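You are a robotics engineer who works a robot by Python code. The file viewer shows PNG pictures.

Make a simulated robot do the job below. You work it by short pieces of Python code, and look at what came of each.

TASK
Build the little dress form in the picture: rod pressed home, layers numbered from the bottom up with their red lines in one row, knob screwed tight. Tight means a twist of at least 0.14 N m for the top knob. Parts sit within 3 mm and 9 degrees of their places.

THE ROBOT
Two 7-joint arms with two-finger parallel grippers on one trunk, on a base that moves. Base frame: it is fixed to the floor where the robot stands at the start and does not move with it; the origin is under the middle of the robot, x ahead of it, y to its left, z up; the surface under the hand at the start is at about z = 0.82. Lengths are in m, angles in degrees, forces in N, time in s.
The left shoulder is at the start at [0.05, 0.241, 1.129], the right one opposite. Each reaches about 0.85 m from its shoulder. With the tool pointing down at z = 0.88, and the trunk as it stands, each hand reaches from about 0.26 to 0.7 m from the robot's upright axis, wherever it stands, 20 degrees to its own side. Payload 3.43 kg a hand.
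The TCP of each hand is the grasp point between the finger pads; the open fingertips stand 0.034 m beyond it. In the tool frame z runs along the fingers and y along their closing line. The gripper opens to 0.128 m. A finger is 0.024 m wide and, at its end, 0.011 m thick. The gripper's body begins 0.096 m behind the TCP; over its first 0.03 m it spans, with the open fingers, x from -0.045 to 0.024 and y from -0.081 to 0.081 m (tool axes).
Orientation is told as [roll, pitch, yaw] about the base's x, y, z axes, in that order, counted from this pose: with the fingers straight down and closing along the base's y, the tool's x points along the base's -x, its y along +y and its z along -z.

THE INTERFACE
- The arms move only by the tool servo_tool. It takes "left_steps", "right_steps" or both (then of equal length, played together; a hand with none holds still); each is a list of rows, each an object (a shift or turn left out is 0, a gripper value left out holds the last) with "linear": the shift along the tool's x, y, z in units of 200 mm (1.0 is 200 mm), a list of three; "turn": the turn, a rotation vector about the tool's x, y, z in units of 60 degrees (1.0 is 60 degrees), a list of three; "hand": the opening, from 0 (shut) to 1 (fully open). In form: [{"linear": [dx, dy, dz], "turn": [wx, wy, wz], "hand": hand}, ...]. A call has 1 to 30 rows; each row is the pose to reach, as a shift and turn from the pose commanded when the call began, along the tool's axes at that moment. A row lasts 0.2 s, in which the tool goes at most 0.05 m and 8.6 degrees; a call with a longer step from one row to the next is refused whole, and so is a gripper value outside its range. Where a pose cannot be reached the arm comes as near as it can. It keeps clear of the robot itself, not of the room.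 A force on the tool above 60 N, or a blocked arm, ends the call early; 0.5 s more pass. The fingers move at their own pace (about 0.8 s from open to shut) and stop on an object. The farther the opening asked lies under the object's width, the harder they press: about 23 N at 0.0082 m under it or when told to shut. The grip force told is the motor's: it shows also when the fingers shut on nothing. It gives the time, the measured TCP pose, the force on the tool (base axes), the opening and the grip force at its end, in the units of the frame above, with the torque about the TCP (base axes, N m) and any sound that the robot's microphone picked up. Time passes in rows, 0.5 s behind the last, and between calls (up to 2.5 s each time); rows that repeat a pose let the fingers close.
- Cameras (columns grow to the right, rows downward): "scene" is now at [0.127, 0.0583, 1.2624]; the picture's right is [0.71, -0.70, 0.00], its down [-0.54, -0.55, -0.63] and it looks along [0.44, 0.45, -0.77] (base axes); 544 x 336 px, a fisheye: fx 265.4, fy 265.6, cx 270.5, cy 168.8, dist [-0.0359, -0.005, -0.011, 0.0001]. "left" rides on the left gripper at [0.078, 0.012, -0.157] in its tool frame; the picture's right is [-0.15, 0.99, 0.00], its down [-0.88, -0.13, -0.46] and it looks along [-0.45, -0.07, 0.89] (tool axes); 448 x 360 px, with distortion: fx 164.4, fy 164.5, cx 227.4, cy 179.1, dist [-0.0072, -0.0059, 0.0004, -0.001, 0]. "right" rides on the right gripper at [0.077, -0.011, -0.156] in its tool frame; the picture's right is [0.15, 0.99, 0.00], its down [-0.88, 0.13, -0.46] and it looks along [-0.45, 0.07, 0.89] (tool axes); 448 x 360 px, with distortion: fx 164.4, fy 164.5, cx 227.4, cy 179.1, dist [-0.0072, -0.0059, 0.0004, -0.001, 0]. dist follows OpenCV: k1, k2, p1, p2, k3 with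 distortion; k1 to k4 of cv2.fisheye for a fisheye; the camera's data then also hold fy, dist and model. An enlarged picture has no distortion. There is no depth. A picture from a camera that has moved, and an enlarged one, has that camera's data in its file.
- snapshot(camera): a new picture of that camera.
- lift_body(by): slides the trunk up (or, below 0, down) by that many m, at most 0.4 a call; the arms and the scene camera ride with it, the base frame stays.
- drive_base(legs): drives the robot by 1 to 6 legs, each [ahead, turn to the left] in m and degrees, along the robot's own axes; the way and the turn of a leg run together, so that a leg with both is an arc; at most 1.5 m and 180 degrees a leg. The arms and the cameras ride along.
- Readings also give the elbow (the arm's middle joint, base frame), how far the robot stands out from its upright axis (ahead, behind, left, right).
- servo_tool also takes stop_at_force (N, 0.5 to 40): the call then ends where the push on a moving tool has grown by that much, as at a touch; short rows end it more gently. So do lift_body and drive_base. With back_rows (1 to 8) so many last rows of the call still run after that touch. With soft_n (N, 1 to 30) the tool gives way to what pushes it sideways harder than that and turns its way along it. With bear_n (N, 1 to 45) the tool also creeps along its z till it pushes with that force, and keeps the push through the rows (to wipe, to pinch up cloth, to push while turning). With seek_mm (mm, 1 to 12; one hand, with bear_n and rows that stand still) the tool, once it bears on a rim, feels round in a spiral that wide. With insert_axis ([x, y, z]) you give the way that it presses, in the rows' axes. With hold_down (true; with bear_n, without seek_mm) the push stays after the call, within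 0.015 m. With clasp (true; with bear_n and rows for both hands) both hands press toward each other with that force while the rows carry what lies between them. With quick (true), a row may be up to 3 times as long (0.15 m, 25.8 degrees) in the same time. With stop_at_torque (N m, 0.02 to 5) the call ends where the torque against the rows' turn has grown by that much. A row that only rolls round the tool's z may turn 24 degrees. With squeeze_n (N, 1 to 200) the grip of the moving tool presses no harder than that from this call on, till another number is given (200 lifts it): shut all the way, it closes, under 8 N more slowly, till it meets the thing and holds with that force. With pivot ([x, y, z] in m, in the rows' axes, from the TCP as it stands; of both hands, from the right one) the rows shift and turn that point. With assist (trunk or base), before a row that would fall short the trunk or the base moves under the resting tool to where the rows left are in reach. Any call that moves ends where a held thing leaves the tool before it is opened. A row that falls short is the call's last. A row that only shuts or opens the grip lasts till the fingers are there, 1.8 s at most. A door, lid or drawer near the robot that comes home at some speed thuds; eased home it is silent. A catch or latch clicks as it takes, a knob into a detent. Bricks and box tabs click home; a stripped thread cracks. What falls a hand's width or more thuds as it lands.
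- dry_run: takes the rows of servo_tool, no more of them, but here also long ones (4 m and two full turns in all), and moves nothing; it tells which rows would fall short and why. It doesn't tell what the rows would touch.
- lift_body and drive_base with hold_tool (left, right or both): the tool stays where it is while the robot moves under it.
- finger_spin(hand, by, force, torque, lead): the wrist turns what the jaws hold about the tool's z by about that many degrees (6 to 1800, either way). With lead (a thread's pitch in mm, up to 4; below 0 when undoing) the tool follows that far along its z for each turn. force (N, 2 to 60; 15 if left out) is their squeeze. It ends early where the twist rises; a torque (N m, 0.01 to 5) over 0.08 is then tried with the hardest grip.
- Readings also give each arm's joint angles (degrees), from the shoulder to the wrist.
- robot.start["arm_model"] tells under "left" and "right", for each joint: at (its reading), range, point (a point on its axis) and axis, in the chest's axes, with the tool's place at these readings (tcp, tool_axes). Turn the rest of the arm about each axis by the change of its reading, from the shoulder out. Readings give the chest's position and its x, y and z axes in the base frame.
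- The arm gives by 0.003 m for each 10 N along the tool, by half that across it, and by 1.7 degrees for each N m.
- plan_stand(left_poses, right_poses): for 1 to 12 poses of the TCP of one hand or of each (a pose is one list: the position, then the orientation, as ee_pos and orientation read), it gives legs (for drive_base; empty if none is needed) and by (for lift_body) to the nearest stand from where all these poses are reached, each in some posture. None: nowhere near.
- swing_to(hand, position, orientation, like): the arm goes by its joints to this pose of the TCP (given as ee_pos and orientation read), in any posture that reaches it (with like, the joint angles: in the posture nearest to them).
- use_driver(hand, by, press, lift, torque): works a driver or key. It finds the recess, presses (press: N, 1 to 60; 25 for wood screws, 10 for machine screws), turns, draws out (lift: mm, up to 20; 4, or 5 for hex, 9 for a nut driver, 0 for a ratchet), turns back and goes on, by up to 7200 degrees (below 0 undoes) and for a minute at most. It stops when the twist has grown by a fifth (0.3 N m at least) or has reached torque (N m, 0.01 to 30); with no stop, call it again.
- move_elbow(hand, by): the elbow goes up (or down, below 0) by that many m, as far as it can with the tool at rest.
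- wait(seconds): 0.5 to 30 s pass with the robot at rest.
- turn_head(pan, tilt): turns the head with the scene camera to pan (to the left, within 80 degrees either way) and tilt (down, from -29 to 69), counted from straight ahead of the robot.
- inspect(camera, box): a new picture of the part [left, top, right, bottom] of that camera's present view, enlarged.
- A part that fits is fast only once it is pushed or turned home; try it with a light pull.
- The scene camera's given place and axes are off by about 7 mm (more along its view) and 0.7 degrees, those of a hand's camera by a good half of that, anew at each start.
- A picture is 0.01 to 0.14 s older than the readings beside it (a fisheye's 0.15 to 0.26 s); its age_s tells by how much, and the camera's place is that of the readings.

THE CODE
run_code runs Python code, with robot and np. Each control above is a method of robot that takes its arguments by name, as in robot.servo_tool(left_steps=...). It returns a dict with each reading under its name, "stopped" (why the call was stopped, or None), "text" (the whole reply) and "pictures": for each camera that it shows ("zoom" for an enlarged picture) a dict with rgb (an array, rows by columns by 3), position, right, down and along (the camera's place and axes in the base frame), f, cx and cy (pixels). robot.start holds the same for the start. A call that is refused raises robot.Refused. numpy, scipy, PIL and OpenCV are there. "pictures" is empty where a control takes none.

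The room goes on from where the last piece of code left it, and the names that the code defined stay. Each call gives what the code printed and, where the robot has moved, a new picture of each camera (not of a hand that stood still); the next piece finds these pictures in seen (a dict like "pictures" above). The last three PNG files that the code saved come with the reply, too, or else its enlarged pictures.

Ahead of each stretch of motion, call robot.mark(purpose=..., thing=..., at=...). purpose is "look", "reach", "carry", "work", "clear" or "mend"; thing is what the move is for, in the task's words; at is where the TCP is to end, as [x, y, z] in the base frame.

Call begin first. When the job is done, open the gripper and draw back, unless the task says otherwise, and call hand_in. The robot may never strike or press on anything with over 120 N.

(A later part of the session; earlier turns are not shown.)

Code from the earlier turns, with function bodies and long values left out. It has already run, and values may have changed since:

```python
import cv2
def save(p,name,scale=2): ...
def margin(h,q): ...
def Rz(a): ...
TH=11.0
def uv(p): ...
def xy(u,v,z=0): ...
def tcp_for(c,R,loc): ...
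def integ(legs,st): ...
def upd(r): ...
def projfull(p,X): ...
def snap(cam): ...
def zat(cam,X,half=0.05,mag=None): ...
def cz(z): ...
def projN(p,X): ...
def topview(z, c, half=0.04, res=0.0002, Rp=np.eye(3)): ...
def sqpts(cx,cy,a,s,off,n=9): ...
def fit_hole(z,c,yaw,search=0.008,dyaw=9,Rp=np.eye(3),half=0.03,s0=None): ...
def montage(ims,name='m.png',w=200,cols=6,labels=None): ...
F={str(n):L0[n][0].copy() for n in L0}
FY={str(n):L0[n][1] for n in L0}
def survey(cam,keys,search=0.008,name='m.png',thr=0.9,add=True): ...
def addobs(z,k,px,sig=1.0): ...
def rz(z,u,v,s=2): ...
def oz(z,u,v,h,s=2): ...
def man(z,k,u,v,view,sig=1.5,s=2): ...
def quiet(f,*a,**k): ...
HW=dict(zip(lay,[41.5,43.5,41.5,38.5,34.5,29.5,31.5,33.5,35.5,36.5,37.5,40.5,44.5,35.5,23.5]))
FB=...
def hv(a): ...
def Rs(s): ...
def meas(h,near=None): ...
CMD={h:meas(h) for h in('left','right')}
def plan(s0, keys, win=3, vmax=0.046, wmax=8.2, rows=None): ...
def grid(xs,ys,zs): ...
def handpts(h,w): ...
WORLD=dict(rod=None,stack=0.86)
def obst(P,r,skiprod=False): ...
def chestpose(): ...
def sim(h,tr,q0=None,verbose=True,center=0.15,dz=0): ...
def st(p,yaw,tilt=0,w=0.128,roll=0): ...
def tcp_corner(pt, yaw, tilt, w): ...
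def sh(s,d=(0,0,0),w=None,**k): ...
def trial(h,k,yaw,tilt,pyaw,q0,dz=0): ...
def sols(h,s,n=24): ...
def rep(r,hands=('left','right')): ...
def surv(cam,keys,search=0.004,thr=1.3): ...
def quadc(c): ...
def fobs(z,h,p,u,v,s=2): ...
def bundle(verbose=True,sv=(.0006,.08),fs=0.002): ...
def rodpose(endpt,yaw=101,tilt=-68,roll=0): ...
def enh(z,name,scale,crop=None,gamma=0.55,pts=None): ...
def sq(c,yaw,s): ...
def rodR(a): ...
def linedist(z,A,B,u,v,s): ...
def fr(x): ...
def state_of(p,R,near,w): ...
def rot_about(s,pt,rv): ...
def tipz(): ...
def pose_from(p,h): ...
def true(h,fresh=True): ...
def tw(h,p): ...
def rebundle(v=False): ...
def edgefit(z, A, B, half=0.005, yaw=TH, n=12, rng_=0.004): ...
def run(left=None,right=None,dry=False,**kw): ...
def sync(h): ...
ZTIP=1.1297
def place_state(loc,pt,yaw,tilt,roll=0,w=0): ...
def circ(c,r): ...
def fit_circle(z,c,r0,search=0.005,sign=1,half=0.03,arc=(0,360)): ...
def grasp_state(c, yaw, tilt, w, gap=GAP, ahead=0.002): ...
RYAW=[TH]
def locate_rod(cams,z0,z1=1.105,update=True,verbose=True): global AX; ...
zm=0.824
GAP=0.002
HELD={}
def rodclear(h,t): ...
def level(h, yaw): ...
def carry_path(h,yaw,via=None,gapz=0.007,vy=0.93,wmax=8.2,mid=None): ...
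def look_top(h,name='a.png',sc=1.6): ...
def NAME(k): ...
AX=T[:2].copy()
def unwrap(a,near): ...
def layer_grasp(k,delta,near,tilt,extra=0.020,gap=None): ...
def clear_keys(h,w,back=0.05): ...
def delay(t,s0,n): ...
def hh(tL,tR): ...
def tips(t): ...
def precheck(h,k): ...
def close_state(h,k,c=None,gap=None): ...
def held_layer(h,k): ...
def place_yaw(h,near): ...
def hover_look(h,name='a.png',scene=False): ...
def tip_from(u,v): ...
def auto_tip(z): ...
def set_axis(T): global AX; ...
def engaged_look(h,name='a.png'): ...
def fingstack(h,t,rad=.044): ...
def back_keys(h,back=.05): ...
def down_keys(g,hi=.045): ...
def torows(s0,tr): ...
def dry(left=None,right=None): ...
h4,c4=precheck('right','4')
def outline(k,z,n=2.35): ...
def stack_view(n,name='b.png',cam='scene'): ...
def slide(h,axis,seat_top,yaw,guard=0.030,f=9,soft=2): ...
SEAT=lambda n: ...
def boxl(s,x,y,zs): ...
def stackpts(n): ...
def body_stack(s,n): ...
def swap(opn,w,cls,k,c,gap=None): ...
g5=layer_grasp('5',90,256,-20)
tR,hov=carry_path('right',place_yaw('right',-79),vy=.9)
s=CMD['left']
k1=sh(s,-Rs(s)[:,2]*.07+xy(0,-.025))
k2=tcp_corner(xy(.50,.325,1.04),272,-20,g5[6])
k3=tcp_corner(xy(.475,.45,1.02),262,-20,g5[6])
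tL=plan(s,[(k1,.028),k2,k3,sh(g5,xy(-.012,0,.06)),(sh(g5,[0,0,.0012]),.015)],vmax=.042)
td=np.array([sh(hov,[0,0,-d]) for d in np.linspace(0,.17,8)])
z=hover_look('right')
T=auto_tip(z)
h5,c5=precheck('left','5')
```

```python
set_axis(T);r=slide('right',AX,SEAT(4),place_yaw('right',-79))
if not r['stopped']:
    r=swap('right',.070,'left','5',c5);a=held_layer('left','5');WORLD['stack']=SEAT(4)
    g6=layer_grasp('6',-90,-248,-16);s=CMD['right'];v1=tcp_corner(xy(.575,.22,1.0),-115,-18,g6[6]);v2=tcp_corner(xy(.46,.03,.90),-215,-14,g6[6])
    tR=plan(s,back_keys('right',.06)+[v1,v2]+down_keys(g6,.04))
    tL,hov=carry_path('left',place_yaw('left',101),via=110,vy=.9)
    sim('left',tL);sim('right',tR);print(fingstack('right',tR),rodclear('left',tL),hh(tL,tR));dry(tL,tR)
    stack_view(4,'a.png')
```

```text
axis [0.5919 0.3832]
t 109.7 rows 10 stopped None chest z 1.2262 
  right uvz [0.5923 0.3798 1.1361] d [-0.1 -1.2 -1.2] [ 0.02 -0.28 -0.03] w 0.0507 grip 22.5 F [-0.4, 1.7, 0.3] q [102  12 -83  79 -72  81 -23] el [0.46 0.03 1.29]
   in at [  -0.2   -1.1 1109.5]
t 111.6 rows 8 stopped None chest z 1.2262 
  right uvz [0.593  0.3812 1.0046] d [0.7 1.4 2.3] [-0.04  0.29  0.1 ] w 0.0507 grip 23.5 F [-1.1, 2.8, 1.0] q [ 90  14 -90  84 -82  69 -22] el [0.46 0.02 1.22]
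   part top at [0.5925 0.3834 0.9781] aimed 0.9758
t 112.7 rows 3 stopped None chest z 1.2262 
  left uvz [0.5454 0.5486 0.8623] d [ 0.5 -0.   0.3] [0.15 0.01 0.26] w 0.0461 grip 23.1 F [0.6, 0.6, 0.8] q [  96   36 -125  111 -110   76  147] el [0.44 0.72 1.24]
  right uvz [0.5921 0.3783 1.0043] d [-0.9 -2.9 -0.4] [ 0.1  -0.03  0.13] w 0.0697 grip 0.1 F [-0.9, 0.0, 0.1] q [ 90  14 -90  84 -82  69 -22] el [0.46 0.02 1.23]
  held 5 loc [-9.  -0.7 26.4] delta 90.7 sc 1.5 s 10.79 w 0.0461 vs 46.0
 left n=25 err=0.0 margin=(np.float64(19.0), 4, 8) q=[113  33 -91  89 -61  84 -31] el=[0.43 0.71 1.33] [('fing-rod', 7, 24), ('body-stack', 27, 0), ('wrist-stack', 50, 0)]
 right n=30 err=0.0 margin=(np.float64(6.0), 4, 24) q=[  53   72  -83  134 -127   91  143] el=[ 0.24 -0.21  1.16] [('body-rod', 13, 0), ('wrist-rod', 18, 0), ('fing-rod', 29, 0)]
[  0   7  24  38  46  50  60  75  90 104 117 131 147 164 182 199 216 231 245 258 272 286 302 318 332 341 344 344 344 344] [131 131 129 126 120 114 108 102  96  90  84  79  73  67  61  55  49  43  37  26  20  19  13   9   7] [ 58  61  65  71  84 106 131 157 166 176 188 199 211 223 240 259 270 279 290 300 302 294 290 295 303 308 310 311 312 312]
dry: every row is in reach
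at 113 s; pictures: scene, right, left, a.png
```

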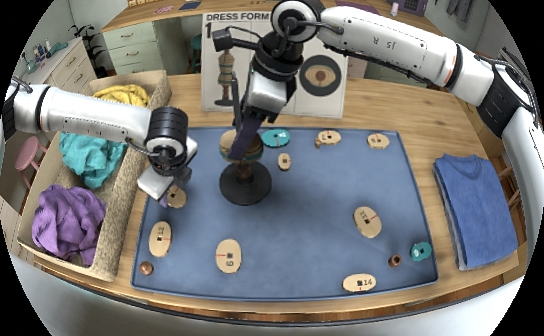

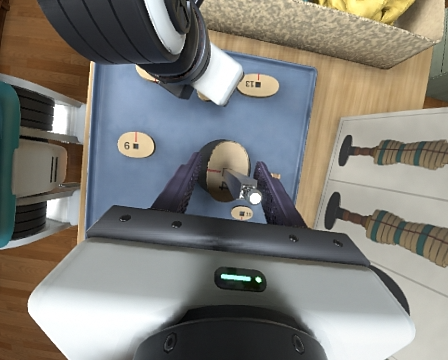

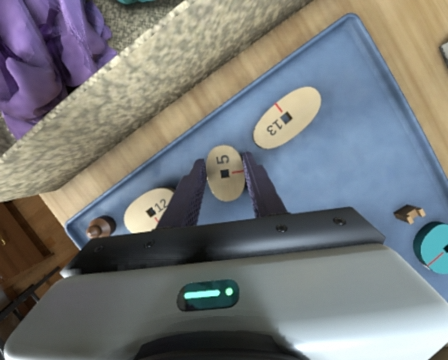

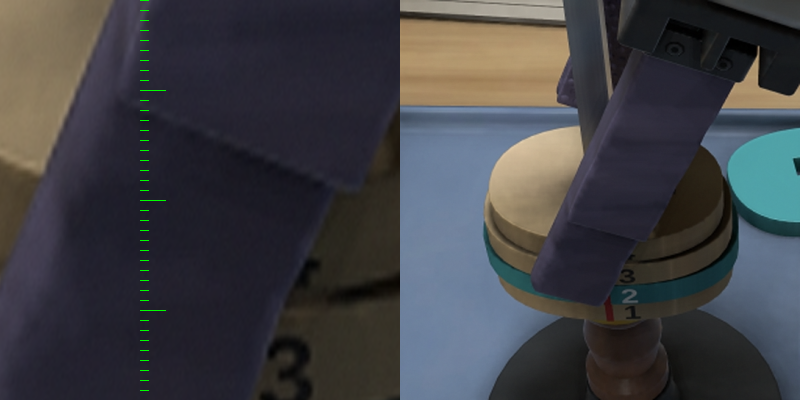

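```python
g6=layer_grasp('6',-90,-248,-20);s=CMD['right'];v1=tcp_corner(xy(.575,.22,1.0),-125,-18,g6[6]);v2=tcp_corner(xy(.46,.03,.90),-220,-14,g6[6])
tR=plan(s,back_keys('right',.06)+[v1,v2,sh(g6,[0,0,.035],tilt=-17),(sh(g6,[0,0,.0012]),.013)],wmax=8.4)
print(len(tR));sim('right',tR);print(hh(tL,tR).min())
if dry(tL,tR):
    robot.mark(purpose='carry',thing='layer 5',at=list(map(float,hov[:3])))
    r=run(left=tL,right=tR);z=hover_look('left');T=auto_tip(z);h6,c6=precheck('right','6');stack_view(4)
```

```text
29
 right n=29 err=0.0 margin=(np.float64(7.0), 4, 22) q=[  55   69  -86  135 -130   96  147] el=[ 0.26 -0.2   1.15] [('body-rod', 13, 0), ('wrist-rod', 18, 0), ('fing-rod', 29, 0)]
58
dry: every row is in reach
t 118.9 rows 29 stopped None chest z 1.2279 
  left uvz [0.5912 0.3817 1.1749] d [ 0.2 -2.  -0.7] [ 0.25  0.4  -0.08] w 0.0456 grip 22.8 F [0.1, 0.2, 0.3] q [116  32 -95  89 -59  82 -31] el [0.43 0.71 1.34]
  right uvz [ 0.4046 -0.019   0.8647] d [-0.4  1.7  1.5] [0.19 0.27 0.52] w 0.061 grip 0.1 F [-1.0, -0.4, -0.3] q [  79   67 -112  134 -126   88  152] el [ 0.29 -0.2   1.2 ]
  in hand shift [-0.32 -0.01] yaw 191.16 vs 191.25 sc 1.49 | hole-axis [ 0.2 -1.8 17.3]
  tip blob [271. 239.] [  78   79 4778]
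  pre 6 hole d [-1.  -0.2] sc 1.5 dyaw 0.2 centre along/across [-3.9  0.6] gap 4.7
at 119 s; pictures: scene, right, left, a.png, b.png
```

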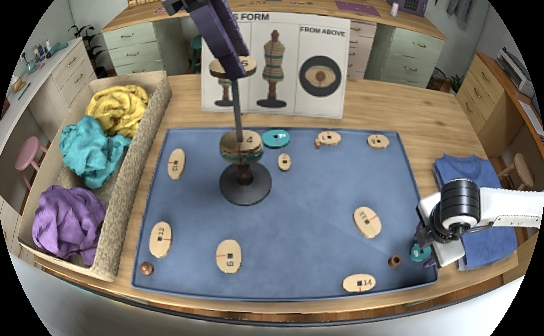

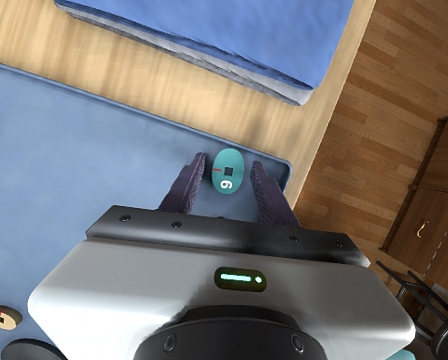

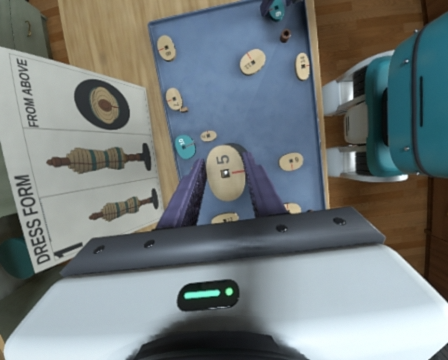

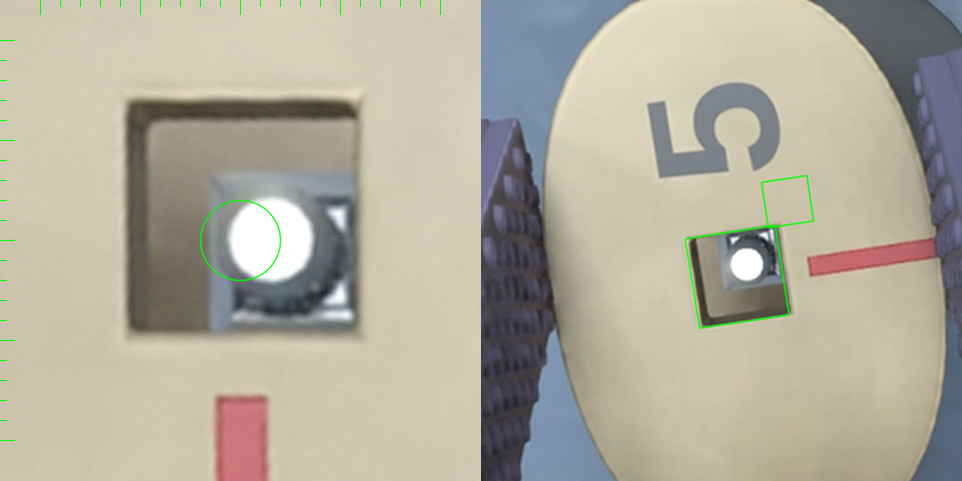

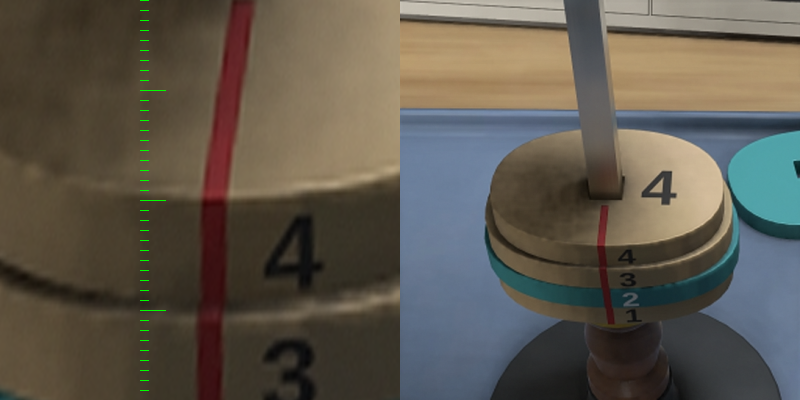

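```python
ims=[];lab=[]
for k,cam in[('7','left'),('7','scene'),('10','left'),('10','scene'),('14','left'),('14','scene'),('6','right'),('6','scene')]:
    z=zat(cam,F[k],0.07);im=topview(z,np.r_[F[k][:2],zm+.004],.05,.00025,Rz(TH));n=im.shape[0]//2
    for i in range(-10,11): cv2.line(im,(n-6 if i%2 else n-12,n+20*i),(n,n+20*i),(0,255,0),1)
    o=outline(k,0)-np.r_[AX,0];o=(o@Rz(FY[k]-RYAW[0]-180).T)@Rz(TH)
    cv2.polylines(im,[np.round(np.stack([n-o[:,1]/.00025,n-o[:,0]/.00025],1)).astype(np.int32)],True,(255,0,255),1)
    ims.append(np.clip((im/255.)**.8*255,0,255).astype(np.uint8));lab.append(cam+k)
montage(ims,'a.png',340,4,lab)
set_axis(T);r=slide('left',AX,SEAT(5)-.0005,place_yaw('left',101))
```

```text
axis [0.592  0.3817]
t 121.3 rows 10 stopped None chest z 1.2279 
  left uvz [0.5904 0.3824 1.1371] d [-0.7  0.2 -1.5] [-0.32 -0.12 -0.14] w 0.0456 grip 22.3 F [0.1, 1.2, -0.1] q [112  34 -96  93 -62  78 -32] el [0.43 0.71 1.33]
   in at [  -0.6    0.2 1109.2]
t 123.3 rows 8 stopped None chest z 1.2279 
  left uvz [0.5917 0.3829 1.0148] d [1.3 0.5 0.6] [-0.04 -0.09 -0.02] w 0.0456 grip 23.3 F [1.6, 0.7, 0.5] q [ 100   36 -102   98  -73   66  -31] el [0.44 0.72 1.27]
   part top at [0.5927 0.3823 0.9869] aimed 0.9863
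at 123 s; pictures: scene, left, a.png
```

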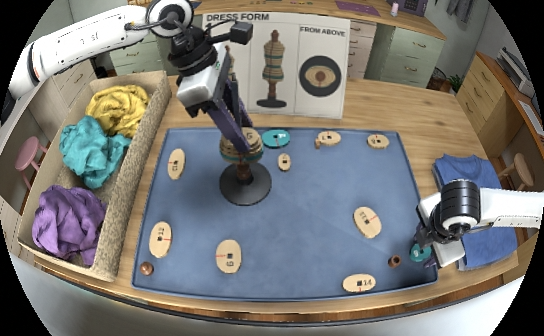

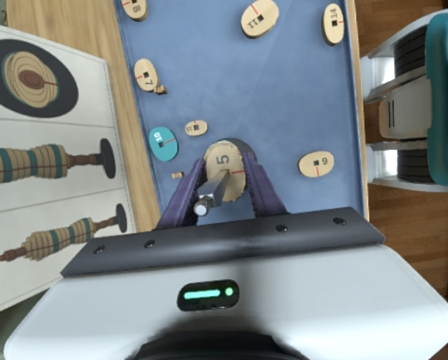

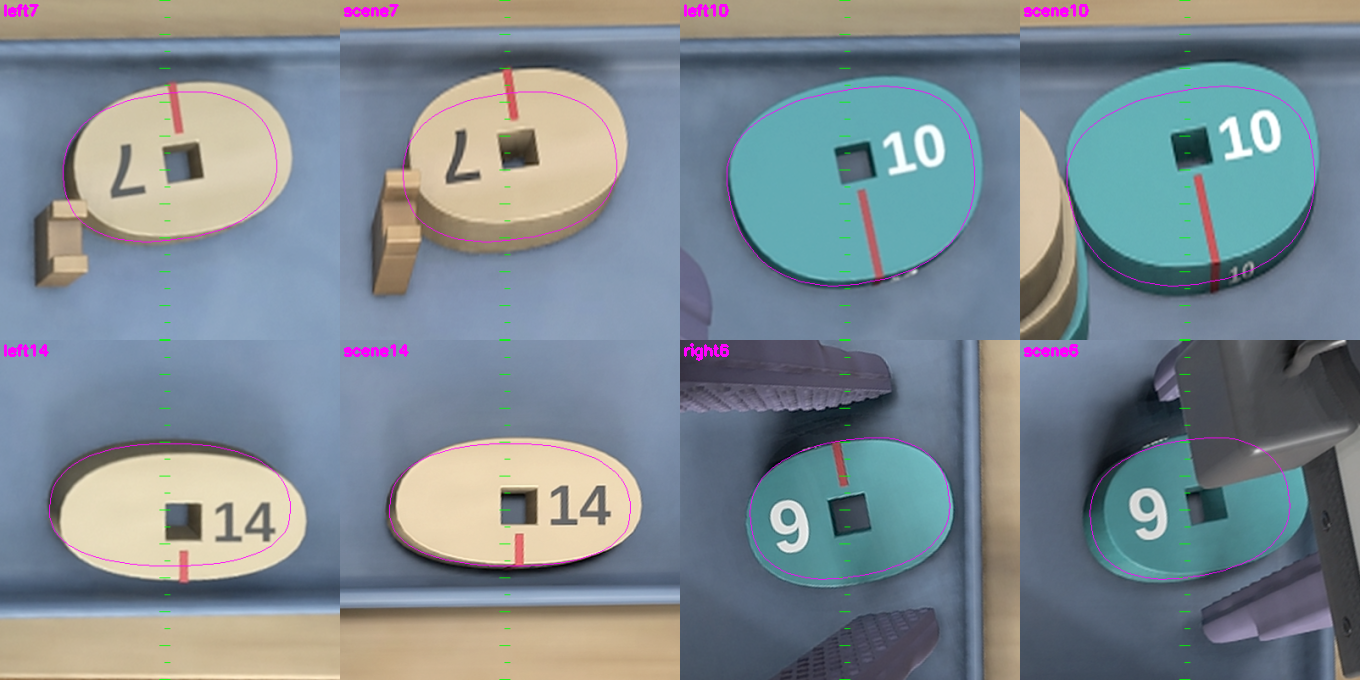

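```python
r=swap('left',.066,'right','6',c6);a=held_layer('right','6');WORLD['stack']=SEAT(5)
g9=layer_grasp('9',90,15,0);s=CMD['left']
k1=sh(s,-Rs(s)[:,2]*.05+xy(0,.035));k2=tcp_corner(xy(.50,.47,1.0),70,-10,g9[6])
tL=plan(s,[(k1,.026),k2]+down_keys(g9))
tR,hov=carry_path('right',place_yaw('right',-79),vy=.92,wmax=8.4)
sim('left',tL);sim('right',tR);print(fingstack('left',tL),rodclear('right',tR),hh(tL,tR));ok=dry(tL,tR)
montage([a['vis']],'a.png',200)
```

```text
t 124.4 rows 3 stopped None chest z 1.2279 
  left uvz [0.5911 0.3828 1.0145] d [-0.6 -0.1 -0.3] [0.02 0.01 0.03] w 0.0657 grip 0.1 F [-0.6, 0.6, -0.7] q [ 100   36 -102   98  -73   66  -31] el [0.44 0.72 1.27]
  right uvz [ 0.4045 -0.0197  0.8617] d [-0.1 -0.7 -0.3] [-0.02 -0.32  0.09] w 0.04 grip 23.0 F [-0.3, 0.2, 0.4] q [  79   67 -113  134 -126   88  153] el [ 0.29 -0.21  1.19]
  held 6 loc [-5.2  0.7 27.2] delta -90.0 sc 1.5 s 10.86 w 0.04 vs 40.0
 left n=20 err=0.0 margin=(np.float64(16.0), 4, 13) q=[  78   31 -106  126 -112   79  -75] el=[0.44 0.7  1.16] [('body-rod', 8, 0), ('wrist-rod', 18, 0), ('fing-rod', 26, 0)]
 right n=26 err=0.0 margin=(np.float64(1.0), 4, 6) q=[112  10 -90  75 -63  81 -25] el=[0.45 0.04 1.34] [('fing-rod', 6, 25), ('body-rod', 135, 25), ('wrist-rod', 155, 25)]
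[  0   3  17  29  34  31  27  29  38  43  50  62  79  99 115 122 124 124 124 124] [411 410 404 390 371 350 330 309 288 268 247 226 205 184 164 143 122 102  82  61  39  20  19  14   9   7] [298 305 314 314 300 276 252 231 213 192 170 142 126 121 107 105 112 107 100  97  96  98 101 103 103 102]
dry: every row is in reach
at 124 s; pictures: scene, right, left, a.png
```

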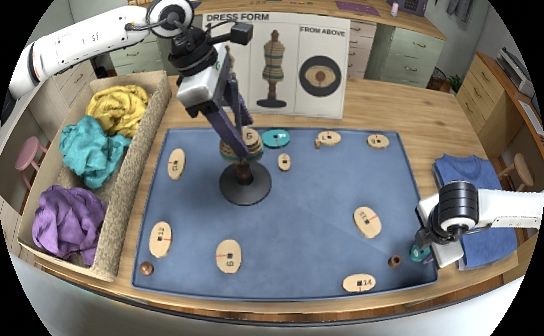

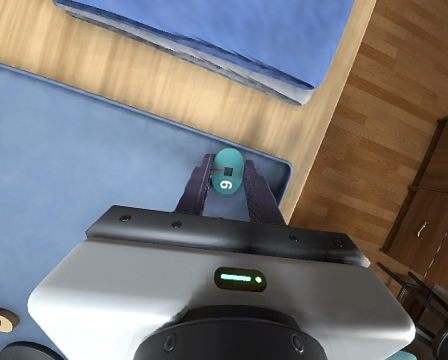

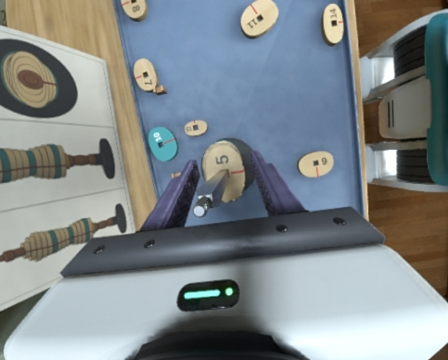

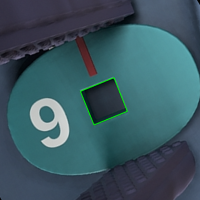

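```python
tR,hov=carry_path('right',place_yaw('right',-79),vy=.92,wmax=8.4,mid=[(xy(.49,.03,.90),-218)])
sim('right',tR);print(rodclear('right',tR)[-8:],hh(tL,tR).min())
if dry(tL,tR):
    robot.mark(purpose='carry',thing='layer 6',at=list(map(float,hov[:3])))
    r=run(left=tL,right=tR);z=hover_look('right');T=auto_tip(z);h9,c9=precheck('left','9')
    if T is not None and np.linalg.norm(T-AX)<.003:
        set_axis(T);r=slide('right',AX,SEAT(6),place_yaw('right',-79))
```

```text
right n=26 err=0.0 margin=(np.float64(8.0), 4, 2) q=[112  10 -90  75 -63  81 -25] el=[0.45 0.04 1.34] [('fing-rod', 6, 25), ('body-rod', 135, 25), ('wrist-rod', 155, 25)]
[80 60 39 19 19 14  9  7] 99
dry: every row is in reach
t 130.0 rows 26 stopped None chest z 1.2262 
  left uvz [0.409  0.4024 0.8639] d [-1.  -3.1  2.7] [ 0.06 -0.04  0.16] w 0.0708 grip 0.1 F [0.3, -0.4, -0.1] q [  89   27 -116  126 -107   70  -71] el [0.46 0.68 1.21]
  right uvz [0.5896 0.3759 1.1761] d [-1.4 -1.4  1.1] [ 0.1  -0.17  0.5 ] w 0.04 grip 23.1 F [0.3, 0.1, -0.2] q [105  10 -79  75 -72  88 -22] el [0.46 0.04 1.31]
  in hand shift [-0.14 -0.16] yaw -168.91 vs -168.9 sc 0.75 | hole-axis [-1.1 -1.3 19.1]
  tip blob [207. 257.] [  60   77 3705]
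  pre 9 hole d [-0.4 -2. ] sc 1.5 dyaw -0.0 centre along/across [0.6 1. ] gap 5.9
  axis [0.5911 0.3833]
t 132.4 rows 10 stopped None chest z 1.2262 
  right uvz [0.5907 0.3779 1.1382] d [ 0.6 -1.1  0.2] [-0.02 -0.14 -0.03] w 0.04 grip 23.0 F [0.7, -0.2, 0.6] q [101  11 -81  78 -74  84 -22] el [0.46 0.03 1.29]
   in at [   0.6   -1.  1110.9]
t 134.1 rows 8 stopped None chest z 1.2262 
  right uvz [0.5912 0.3788 1.0261] d [0.5 0.9 1. ] [ 0.03  0.03 -0.05] w 0.04 grip 23.1 F [2.5, 0.6, 2.8] q [ 91  13 -87  84 -83  74 -21] el [0.46 0.02 1.23]
   part top at [0.5921 0.3832 0.9988] aimed 0.9978
at 134 s; pictures: scene, right, left, a.png
```

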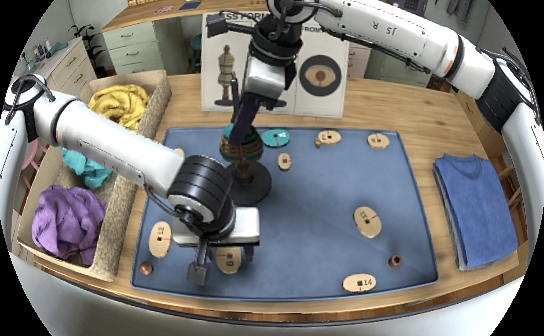

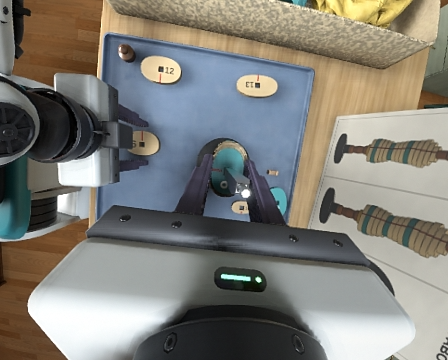

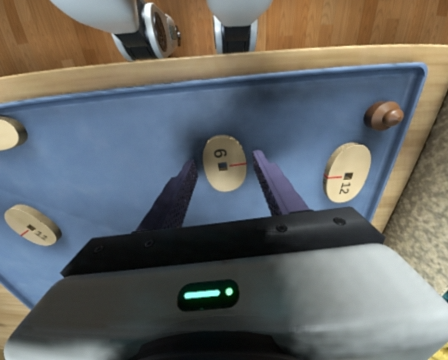

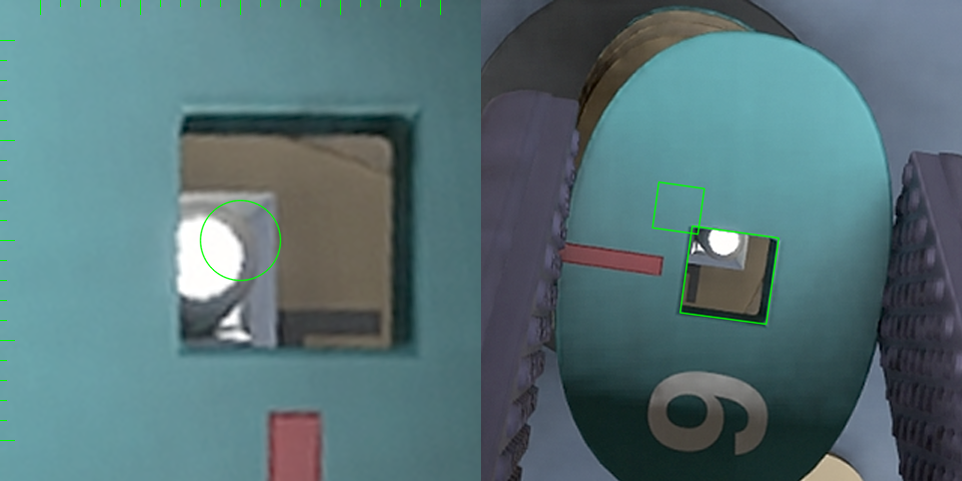

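```python
r=swap('right',.062,'left','9',c9);a=held_layer('left','9');WORLD['stack']=SEAT(6)
def outline_at(k,c,yaw,n=2.35):
    fr,bk=np.array(FB[k])/1e3;a=np.linspace(0,2*np.pi,360,endpoint=False);cs,s_=np.cos(a),np.sin(a)
    x=(fr-bk)/2+np.sign(cs)*np.abs(cs)**(2/n)*(fr+bk)/2;y=np.sign(s_)*np.abs(s_)**(2/n)*HW[k]/1e3
    return np.array(c)+np.outer(x,hv(yaw))+np.outer(y,hv(yaw+90))
def contact(k,c,ly,yaw):
    O=outline_at(k,c,ly);d=O@hv(yaw+90);A,B=O[d.argmax()],O[d.argmin()]
    return (A+B)/2,d.max()-d.min(),(A-B)@hv(yaw)
def any_grasp(k,yaw,extra=.016,gap=None,tilt=0):
    c,w,off=contact(k,F[k],FY[k],yaw);print('  grip',k,'width',round(w*1e3,1),'contacts apart',round(off*1e3,1),'mm')
    return grasp_state(c,yaw,tilt,w+extra,gap=GAP if gap is None else gap)
def footprint(k,g,cam='scene'):
    z=zat(cam,F[k],0.085);c=np.r_[F[k][:2],zm+.004];im=topview(z,c,.065,.0004,Rz(TH));n=im.shape[0]//2;R=Rs(g)
    def px(P):
        U=(P-c)@Rz(TH);return np.round(np.stack([n-U[:,1]/.0004,n-U[:,0]/.0004],1)).astype(np.int32)
    for sg_ in(1,-1):
        cv2.polylines(im,[px(np.array([g[:3]+R@[x,sg_*(g[6]/2+y),.034] for x,y in[(-.012,0),(.012,0),(.012,.011),(-.012,.011)]]))],True,(0,255,0),1)
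    cv2.polylines(im,[px(outline_at(k,F[k],FY[k]))],True,(255,0,255),1);return im
snap('scene');ims=[]
for k,yaw in[('7',-3),('8',-160),('10',22.1),('14',10.7)]:
    g=any_grasp(k,yaw,.014);ims.append(footprint(k,g))
z=zat('right',F['7'],.05);ims.append(footprint('7',any_grasp('7',-3,.014),'right') if z is not None else ims[0])
montage(ims,'a.png',300,5)
```

```text
t 135.4 rows 3 stopped None chest z 1.2262 
  left uvz [0.4081 0.4048 0.8582] d [-0.9  1.4 -1.8] [-0.11  0.03  0.13] w 0.0509 grip 22.9 F [0.0, -0.1, -0.1] q [  88   27 -116  126 -108   69  -71] el [0.46 0.68 1.2 ]
  right uvz [0.589  0.3783 1.0248] d [-2.1 -0.5 -1.3] [-0.07  0.   -0.02] w 0.0619 grip 0.1 F [0.2, 0.1, -0.1] q [ 91  13 -87  84 -83  74 -21] el [0.46 0.02 1.23]
  held 9 loc [-1.1 -2.9 23.9] delta 89.8 sc 1.49 s 10.84 w 0.0509 vs 51.0
  grip 7 width 61.9 contacts apart -8.3 mm
  grip 8 width 67.0 contacts apart -0.1 mm
  grip 10 width 73.0 contacts apart 0.0 mm
  grip 14 width 71.0 contacts apart -0.0 mm
  grip 7 width 61.9 contacts apart -8.3 mm
at 135 s; pictures: scene, right, left, a.png
```

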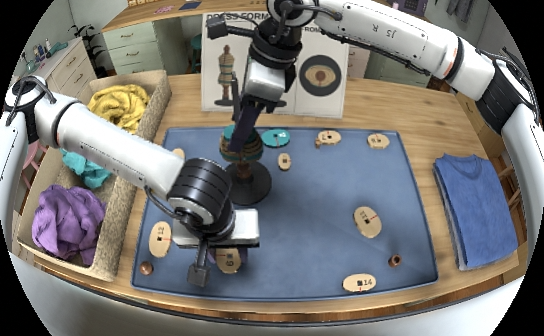

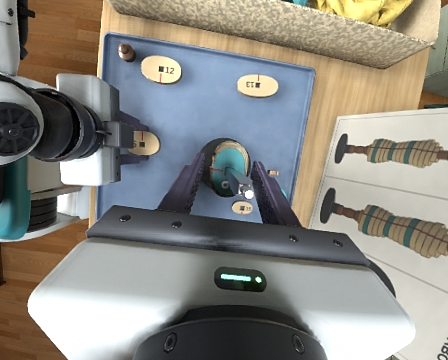

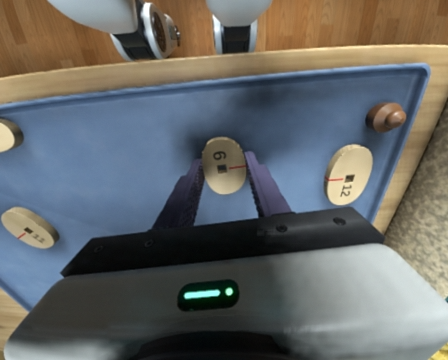

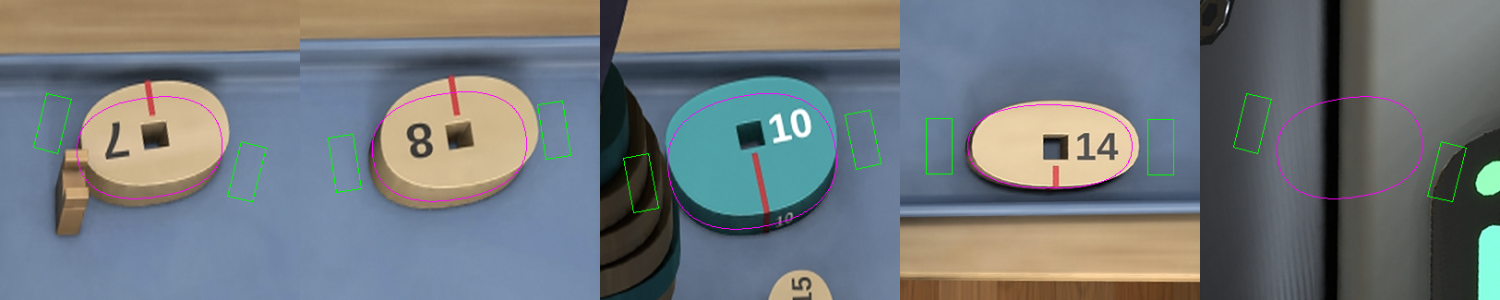

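```python
g7=any_grasp('7',-1,.014);s=CMD['right']
k1=sh(s,-Rs(s)[:,2]*.045+xy(0,-.035));k2=tcp_corner(xy(.66,.24,.98),-45,-10,g7[6])
tR=plan(s,[(k1,.026),k2,sh(g7,[0,0,.05]),(sh(g7,[0,0,.0015]),.012)])
sim('right',tR);print(fingstack('right',tR))
def precheck(h,k):
    z=zat(h,F[k],0.05);hl=fit_hole(z,F[k],FY[k],.005);s=CMD[h];R=Rs(s)
    c,w,off=contact(k,hl['X'],hl['yaw'],s[3]);low=s[:3]+R@[0.012*np.clip(s[4]/8,-1,1)*(abs(s[4])>2),0,.034]
    print('  pre',k,'hole d',np.round(uv(hl['X']-F[k])[:2]*1e3,1),'sc',round(hl['score'],2),'dyaw',round((hl['yaw']-s[3]+45)%90-45,1),'centre along/across',np.round(np.array([(c-low)@hv(s[3]),(c-low)@R[:,1]])*1e3,1),'gap',round((low[2]-zm)*1e3,1))
    return hl,c
if dry(right=tR):
    robot.mark(purpose='reach',thing='layer 7',at=list(map(float,g7[:3])))
    r=run(right=tR);h7,c7=precheck('right','7');save(h7['z'],'a.png',1.3)
```

```text
grip 7 width 62.1 contacts apart -6.9 mm
 right n=20 err=0.0 margin=(np.float64(28.0), 6, 9) q=[  78    6  -93   33  -93   78 -142] el=[0.46 0.06 1.16] [('body-rod', 12, 0), ('fing-rod', 23, 0), ('wrist-rod', 27, 0)]
[  0   1  14  28  32  39  58  77  95 111 124 139 153 160 165 166 166 166 166 166]
dry: every row is in reach
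t 139.9 rows 20 stopped None chest z 1.2262 
  right uvz [0.7357 0.168  0.8616] d [1.9 0.4 0.1] [ 0.33 -0.19 -0.27] w 0.0758 grip 0.0 F [-0.4, 0.3, -0.5] q [  79    5  -94   30  -91   78 -144] el [0.46 0.06 1.16]
  pre 7 hole d [-0.4 -0.5] sc 1.49 dyaw 20.6 centre along/across [-2.  -1.3] gap 3.6
at 140 s; pictures: scene, right, a.png
```

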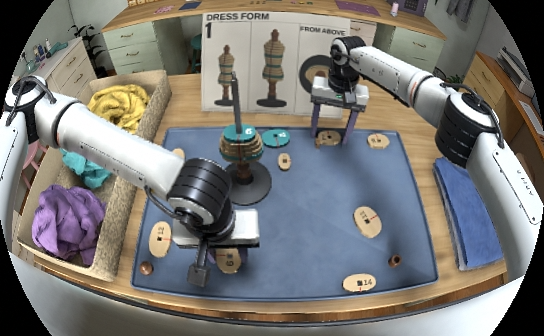

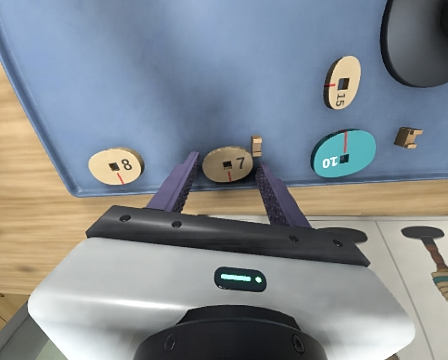

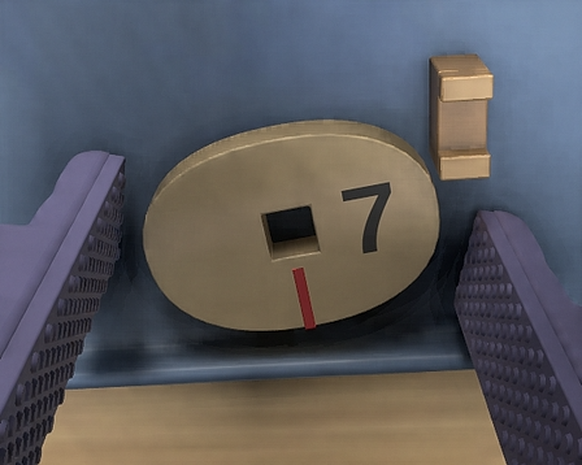

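```python
def close_state(h,k,c=None,gap=None):
    s=CMD[h].copy();R=Rs(s);low=s[:3]+R@[0.012*np.clip(s[4]/8,-1,1)*(abs(s[4])>2),0,.034]
    dz=zm+(GAP+.0005 if gap is None else gap)-low[2];d=np.array([0,0,dz*.75 if abs(dz)>.001 else 0])
    if c is not None:
        e=(c-low)@R[:,1]
        if abs(e)>.0008: d+=R[:,1]*e*.8
    return sh(s,d,w=0)
r=run(right=np.array([close_state('right','7',c7,gap=.003)]*3));a=held_layer('right','7')
tR,hov=carry_path('right',place_yaw('right',-190),vy=.9,wmax=8.4);sim('right',tR);print(rodclear('right',tR),hh([CMD['left']],tR).min())
if abs(a['yaw']-FY['7'])<8 and dry(right=tR):
    robot.mark(purpose='carry',thing='layer 7',at=list(map(float,hov[:3])))
    r=run(right=tR);z=hover_look('right',scene=True);T=auto_tip(z)
```

```text
Traceback (most recent call last):
  File "code71", line 9, in <module>
    r=run(right=np.array([close_state('right','7',c7,gap=.003)]*3));a=held_layer('right','7')
                          ~~~~~~~~~~~^^^^^^^^^^^^^^^^^^^^^^^^^
  File "code71", line 7, in close_state
    if abs(e)>.0008: d+=R[:,1]*e*.8
                     ^^^^^^^^^^^^^^
numpy._core._exceptions._UFuncOutputCastingError: Cannot cast ufunc 'add' output from dtype('float64') to dtype('int64') with casting rule 'same_kind'
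at 140 s; pictures: none, as the robot has not moved
```

```python
def close_state(h,k,c=None,gap=None):
    s=CMD[h].copy();R=Rs(s);low=s[:3]+R@[0.012*np.clip(s[4]/8,-1,1)*(abs(s[4])>2),0,.034]
    dz=zm+(GAP+.0005 if gap is None else gap)-low[2];d=np.array([0.,0,dz*.75 if abs(dz)>.001 else 0])
    if c is not None:
        e=(c-low)@R[:,1]
        if abs(e)>.0008: d+=R[:,1]*e*.8
    return sh(s,d,w=0)
r=run(right=np.array([close_state('right','7',c7,gap=.003)]*3));a=held_layer('right','7')
tR,hov=carry_path('right',place_yaw('right',-190),vy=.9,wmax=8.4);sim('right',tR);print(rodclear('right',tR),hh([CMD['left']],tR).min())
if abs(a['yaw']-FY['7'])<8 and dry(right=tR):
    robot.mark(purpose='carry',thing='layer 7',at=list(map(float,hov[:3])))
    r=run(right=tR);z=hover_look('right',scene=True);T=auto_tip(z)
```

```text
t 141.0 rows 3 stopped None chest z 1.2262 
  right uvz [0.7347 0.168  0.8627] d [-0.8  1.   1.1] [ 0.13  0.06 -0.02] w 0.0616 grip 22.7 F [0.2, 0.0, -0.3] q [  79    6  -94   32  -91   78 -143] el [0.46 0.06 1.16]
  held 7 loc [ 1.5 -0.1 28.2] delta 20.8 sc 1.49 s 10.82 w 0.0616 vs 43.0
 right n=29 err=0.0 margin=(np.float64(16.0), 2, 26) q=[ 119   -7 -100   56  -59   95   82] el=[0.43 0.13 1.37] [('fing-rod', 11, 28), ('fore-card', 59, 0), ('wrist-card', 65, 0)]
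[219 219 216 211 202 192 183 174 165 156 146 137 128 119 110 101  92  83  74  65  56  47  38  23  22  19  13   9   7] 121
dry: every row is in reach
t 147.2 rows 29 stopped None chest z 1.2243 
  right uvz [0.5925 0.3832 1.1746] d [ 2.9 -0.5 -1.2] [-0.3   0.26  0.09] w 0.0616 grip 22.4 F [0.2, -0.3, -0.2] q [113  -7 -88  55 -70 102  84] el [0.44 0.13 1.34]
  in hand shift [-0.09 -0.12] yaw -170.11 vs -169.3 sc 1.34 | hole-axis [ 2.8 -0.5 16.7]
  no tip blob
at 147 s; pictures: scene, right, a.png
```

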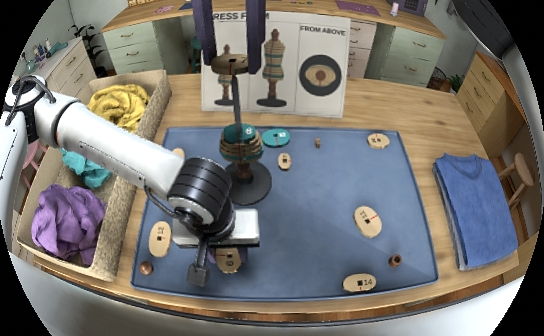

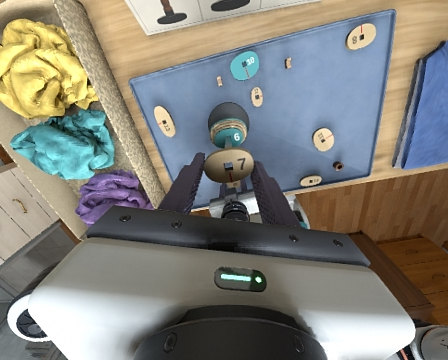

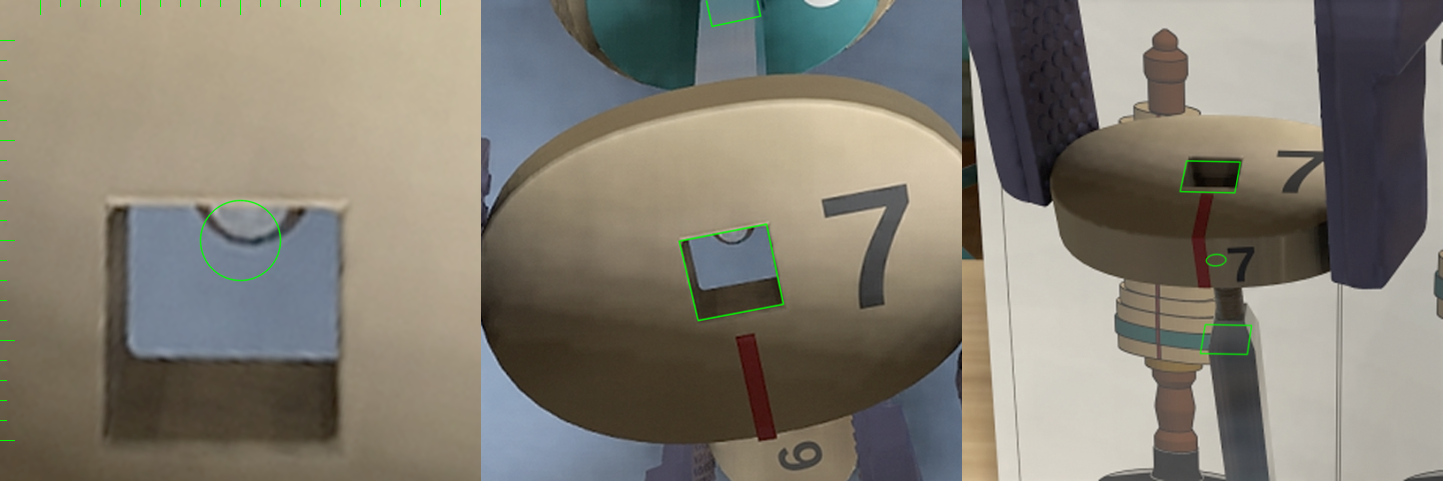

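```python
set_axis(xy(.5930,.3827)[:2]);HELD['right']['delta']-=.5
r=slide('right',AX,SEAT(7)+.003,place_yaw('right',-190))
stack_view(6,'a.png')
```

```text
axis [0.593  0.3827]
t 149.6 rows 10 stopped None chest z 1.2242 
  right uvz [0.5895 0.3814 1.1391] d [-2.  -1.6  0.2] [-0.21 -0.17 -0.13] w 0.0616 grip 23.3 F [-0.5, 0.1, 0.5] q [110  -5 -90  61 -72  97  86] el [0.45 0.12 1.33]
   in at [  -1.9   -1.6 1110.9]
t 151.3 rows 7 stopped None chest z 1.2243 
  right uvz [0.5908 0.3828 1.04  ] d [ 1.3  1.4 -0. ] [-0.04  0.05 -0.2 ] w 0.0616 grip 23.0 F [-1.0, 2.2, 0.1] q [101  -3 -96  69 -78  88  90] el [0.46 0.11 1.28]
   part top at [0.5924 0.3826 1.0118] aimed 1.0118
at 151 s; pictures: scene, right, a.png
```

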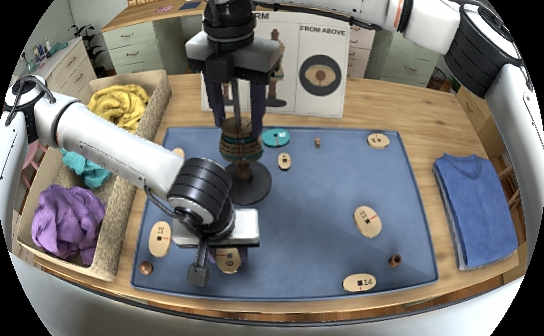

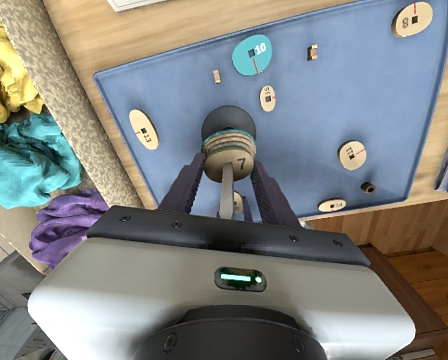

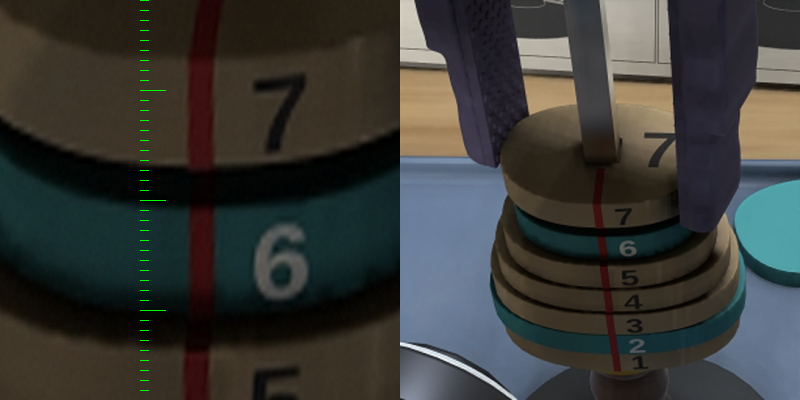

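```python
WORLD['stack']=SEAT(7)
g8=any_grasp('8',unwrap(FY['8']-180,-170),.016);s=CMD['right']
tR=plan(s,[(sh(s,w=.082),None,2.5),(sh(s,xy(.012,0,.022),w=.082),.02),(sh(s,xy(.06,-.02,.03),w=.083),.025),sh(g8,xy(-.03,.16,.13),yaw=-172),sh(g8,[0,0,.045]),(sh(g8,[0,0,.0015]),.013)])
tR[:,6]=np.maximum(tR[:,6],.082)
sim('right',tR);print(fingstack('right',tR))
if dry(right=tR):
    robot.mark(purpose='clear',thing='layer 7',at=list(map(float,tR[6,:3])))
    robot.mark(purpose='reach',thing='layer 8',at=list(map(float,g8[:3])))
    r=run(right=tR);h8,c8=precheck('right','8');save(h8['z'],'a.png',1)
```

```text
grip 8 width 67.0 contacts apart 0.0 mm
 right n=21 err=0.0 margin=(np.float64(18.0), 2, 5) q=[ 78  24 -92  40 -92  77   6] el=[ 0.44 -0.03  1.16] [('body-rod', 3, 0), ('cam-card', 16, 14), ('wrist-rod', 22, 0)]
[  0   0   0   3  11  20  24  24  36  61  93 126 161 196 231 258 272 274 274 274 274]
dry: every row is in reach
t 156.2 rows 21 stopped None chest z 1.2243 
  right uvz [0.7319 0.0235 0.8607] d [ 2.2 -0.3 -0.8] [ 0.33 -0.1   0.1 ] w 0.0826 grip 0.0 F [-0.7, 0.3, 0.5] q [ 81  23 -99  39 -86  75   5] el [ 0.45 -0.03  1.17]
  pre 8 hole d [ 1.  -0.9] sc 1.5 dyaw -0.8 centre along/across [1.3 0.4] gap 2.7
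at 156 s; pictures: scene, right, a.png
```

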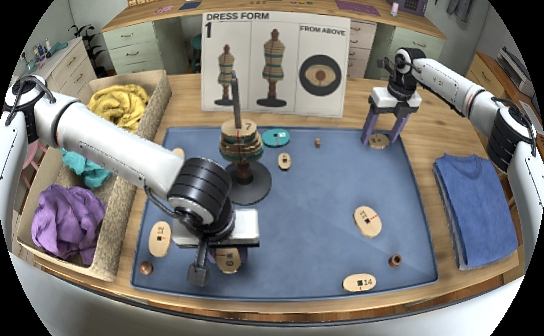

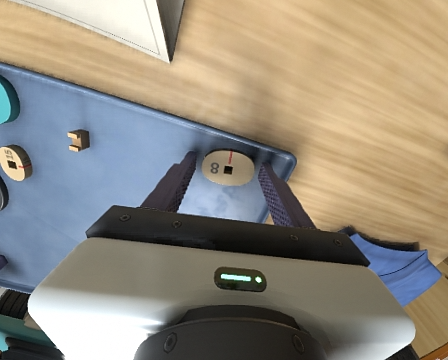

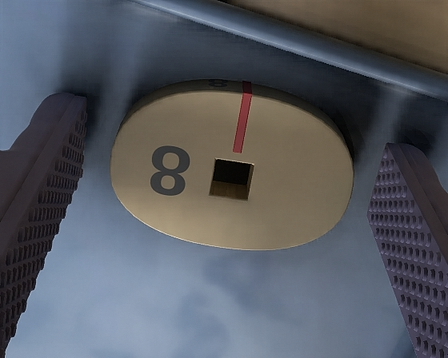

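```python
def slide(h,axis,seat_top,yaw,guard=0.030,f=9,soft=2,hov=None):
    H=HELD[h];s0=sync(h);P=s0[:3]+Rs(s0)@H['loc'];y,tl,ro=level(h,yaw);ax=np.array(axis[:2],float)
    if hov is not None: ax=ax+0.25*(s0-hov)[:2]   # part of the lag at the end of a fast move goes by itself
    def at(z): return place_state(H['loc'],np.r_[ax,z],y,tl,ro)
    z0=P[2];zend=max(ZTIP+H['th']-guard,seat_top)
    if zend-seat_top<.016: zend=seat_top
    zs=[z0-.0015,z0-.004]+list(np.linspace(z0-.004,zend,int(np.ceil((z0-.004-zend)/.0045))+1)[1:])
    robot.mark(purpose='carry',thing=NAME(H['k']),at=list(map(float,at(seat_top)[:3])))
    r=run(**{h:np.array([at(z) for z in zs])},stop_at_force=f)
    s1=CMD[h].copy();P1=s1[:3]+Rs(s1)@H['loc'];print('   in at',np.round(uv(P1-np.r_[axis[:2],0])*1e3,1))
    if r['stopped']: return r
    if P1[2]-seat_top>.004:
        seat=sh(s1,[0,0,seat_top-P1[2]])
        keys=[(sh(seat,[0,0,.008]),.028),(seat,.006)] if P1[2]-seat_top>.02 else [(seat,.008)]
        r=run(**{h:plan(s1,keys,win=2)},**({'soft_n':soft} if soft else {}))
    s1=CMD[h];print('   part top at',np.round(uv(s1[:3]+Rs(s1)@H['loc']),4),'aimed',round(seat_top,4))
    return r
r=run(right=np.array([close_state('right','8',c8)]*3));a=held_layer('right','8')
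tR,hov=carry_path('right',place_yaw('right',11),vy=.9,wmax=8.4);sim('right',tR);print(rodclear('right',tR),hh([CMD['left']],tR).min())
if abs(a['yaw']-FY['8'])<8 and dry(right=tR):
    robot.mark(purpose='carry',thing='layer 8',at=list(map(float,hov[:3])))
    r=run(right=tR);z=hover_look('right',scene=True)
```

```text
t 157.4 rows 3 stopped None chest z 1.2243 
  right uvz [0.732  0.0236 0.8607] d [ 0.  0. -0.] [-0.   -0.02  0.08] w 0.0669 grip 23.5 F [-0.2, 1.0, 0.1] q [ 81  23 -99  39 -86  75   6] el [ 0.45 -0.03  1.17]
  held 8 loc [-3.  -0.1 26.3] delta 179.6 sc 1.5 s 10.97 w 0.0669 vs 46.0
 right n=26 err=0.0 margin=(np.float64(16.0), 2, 23) q=[ 118   -7  -97   56  -61   97 -119] el=[0.43 0.13 1.36] [('fing-rod', 8, 25), ('cam-card', 22, 3), ('body-card', 80, 8)]
[344 344 338 327 311 295 278 261 244 227 210 193 175 158 141 124 106  89  71  54  33  20  19  13   9   7] 125
dry: every row is in reach
t 163.0 rows 26 stopped None chest z 1.232 
  right uvz [0.5901 0.383  1.1761] d [-0.   0.4  2.2] [-0.1   0.13 -0.12] w 0.0669 grip 23.3 F [0.6, 0.9, -0.1] q [ 108   -7  -81   56  -78  105 -115] el [0.45 0.13 1.33]
  in hand shift [ 0.17 -0.07] yaw 194.77 vs 190.9 sc 0.4 | hole-axis [ 0.   0.3 20.2]
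at 163 s; pictures: scene, right, a.png
```

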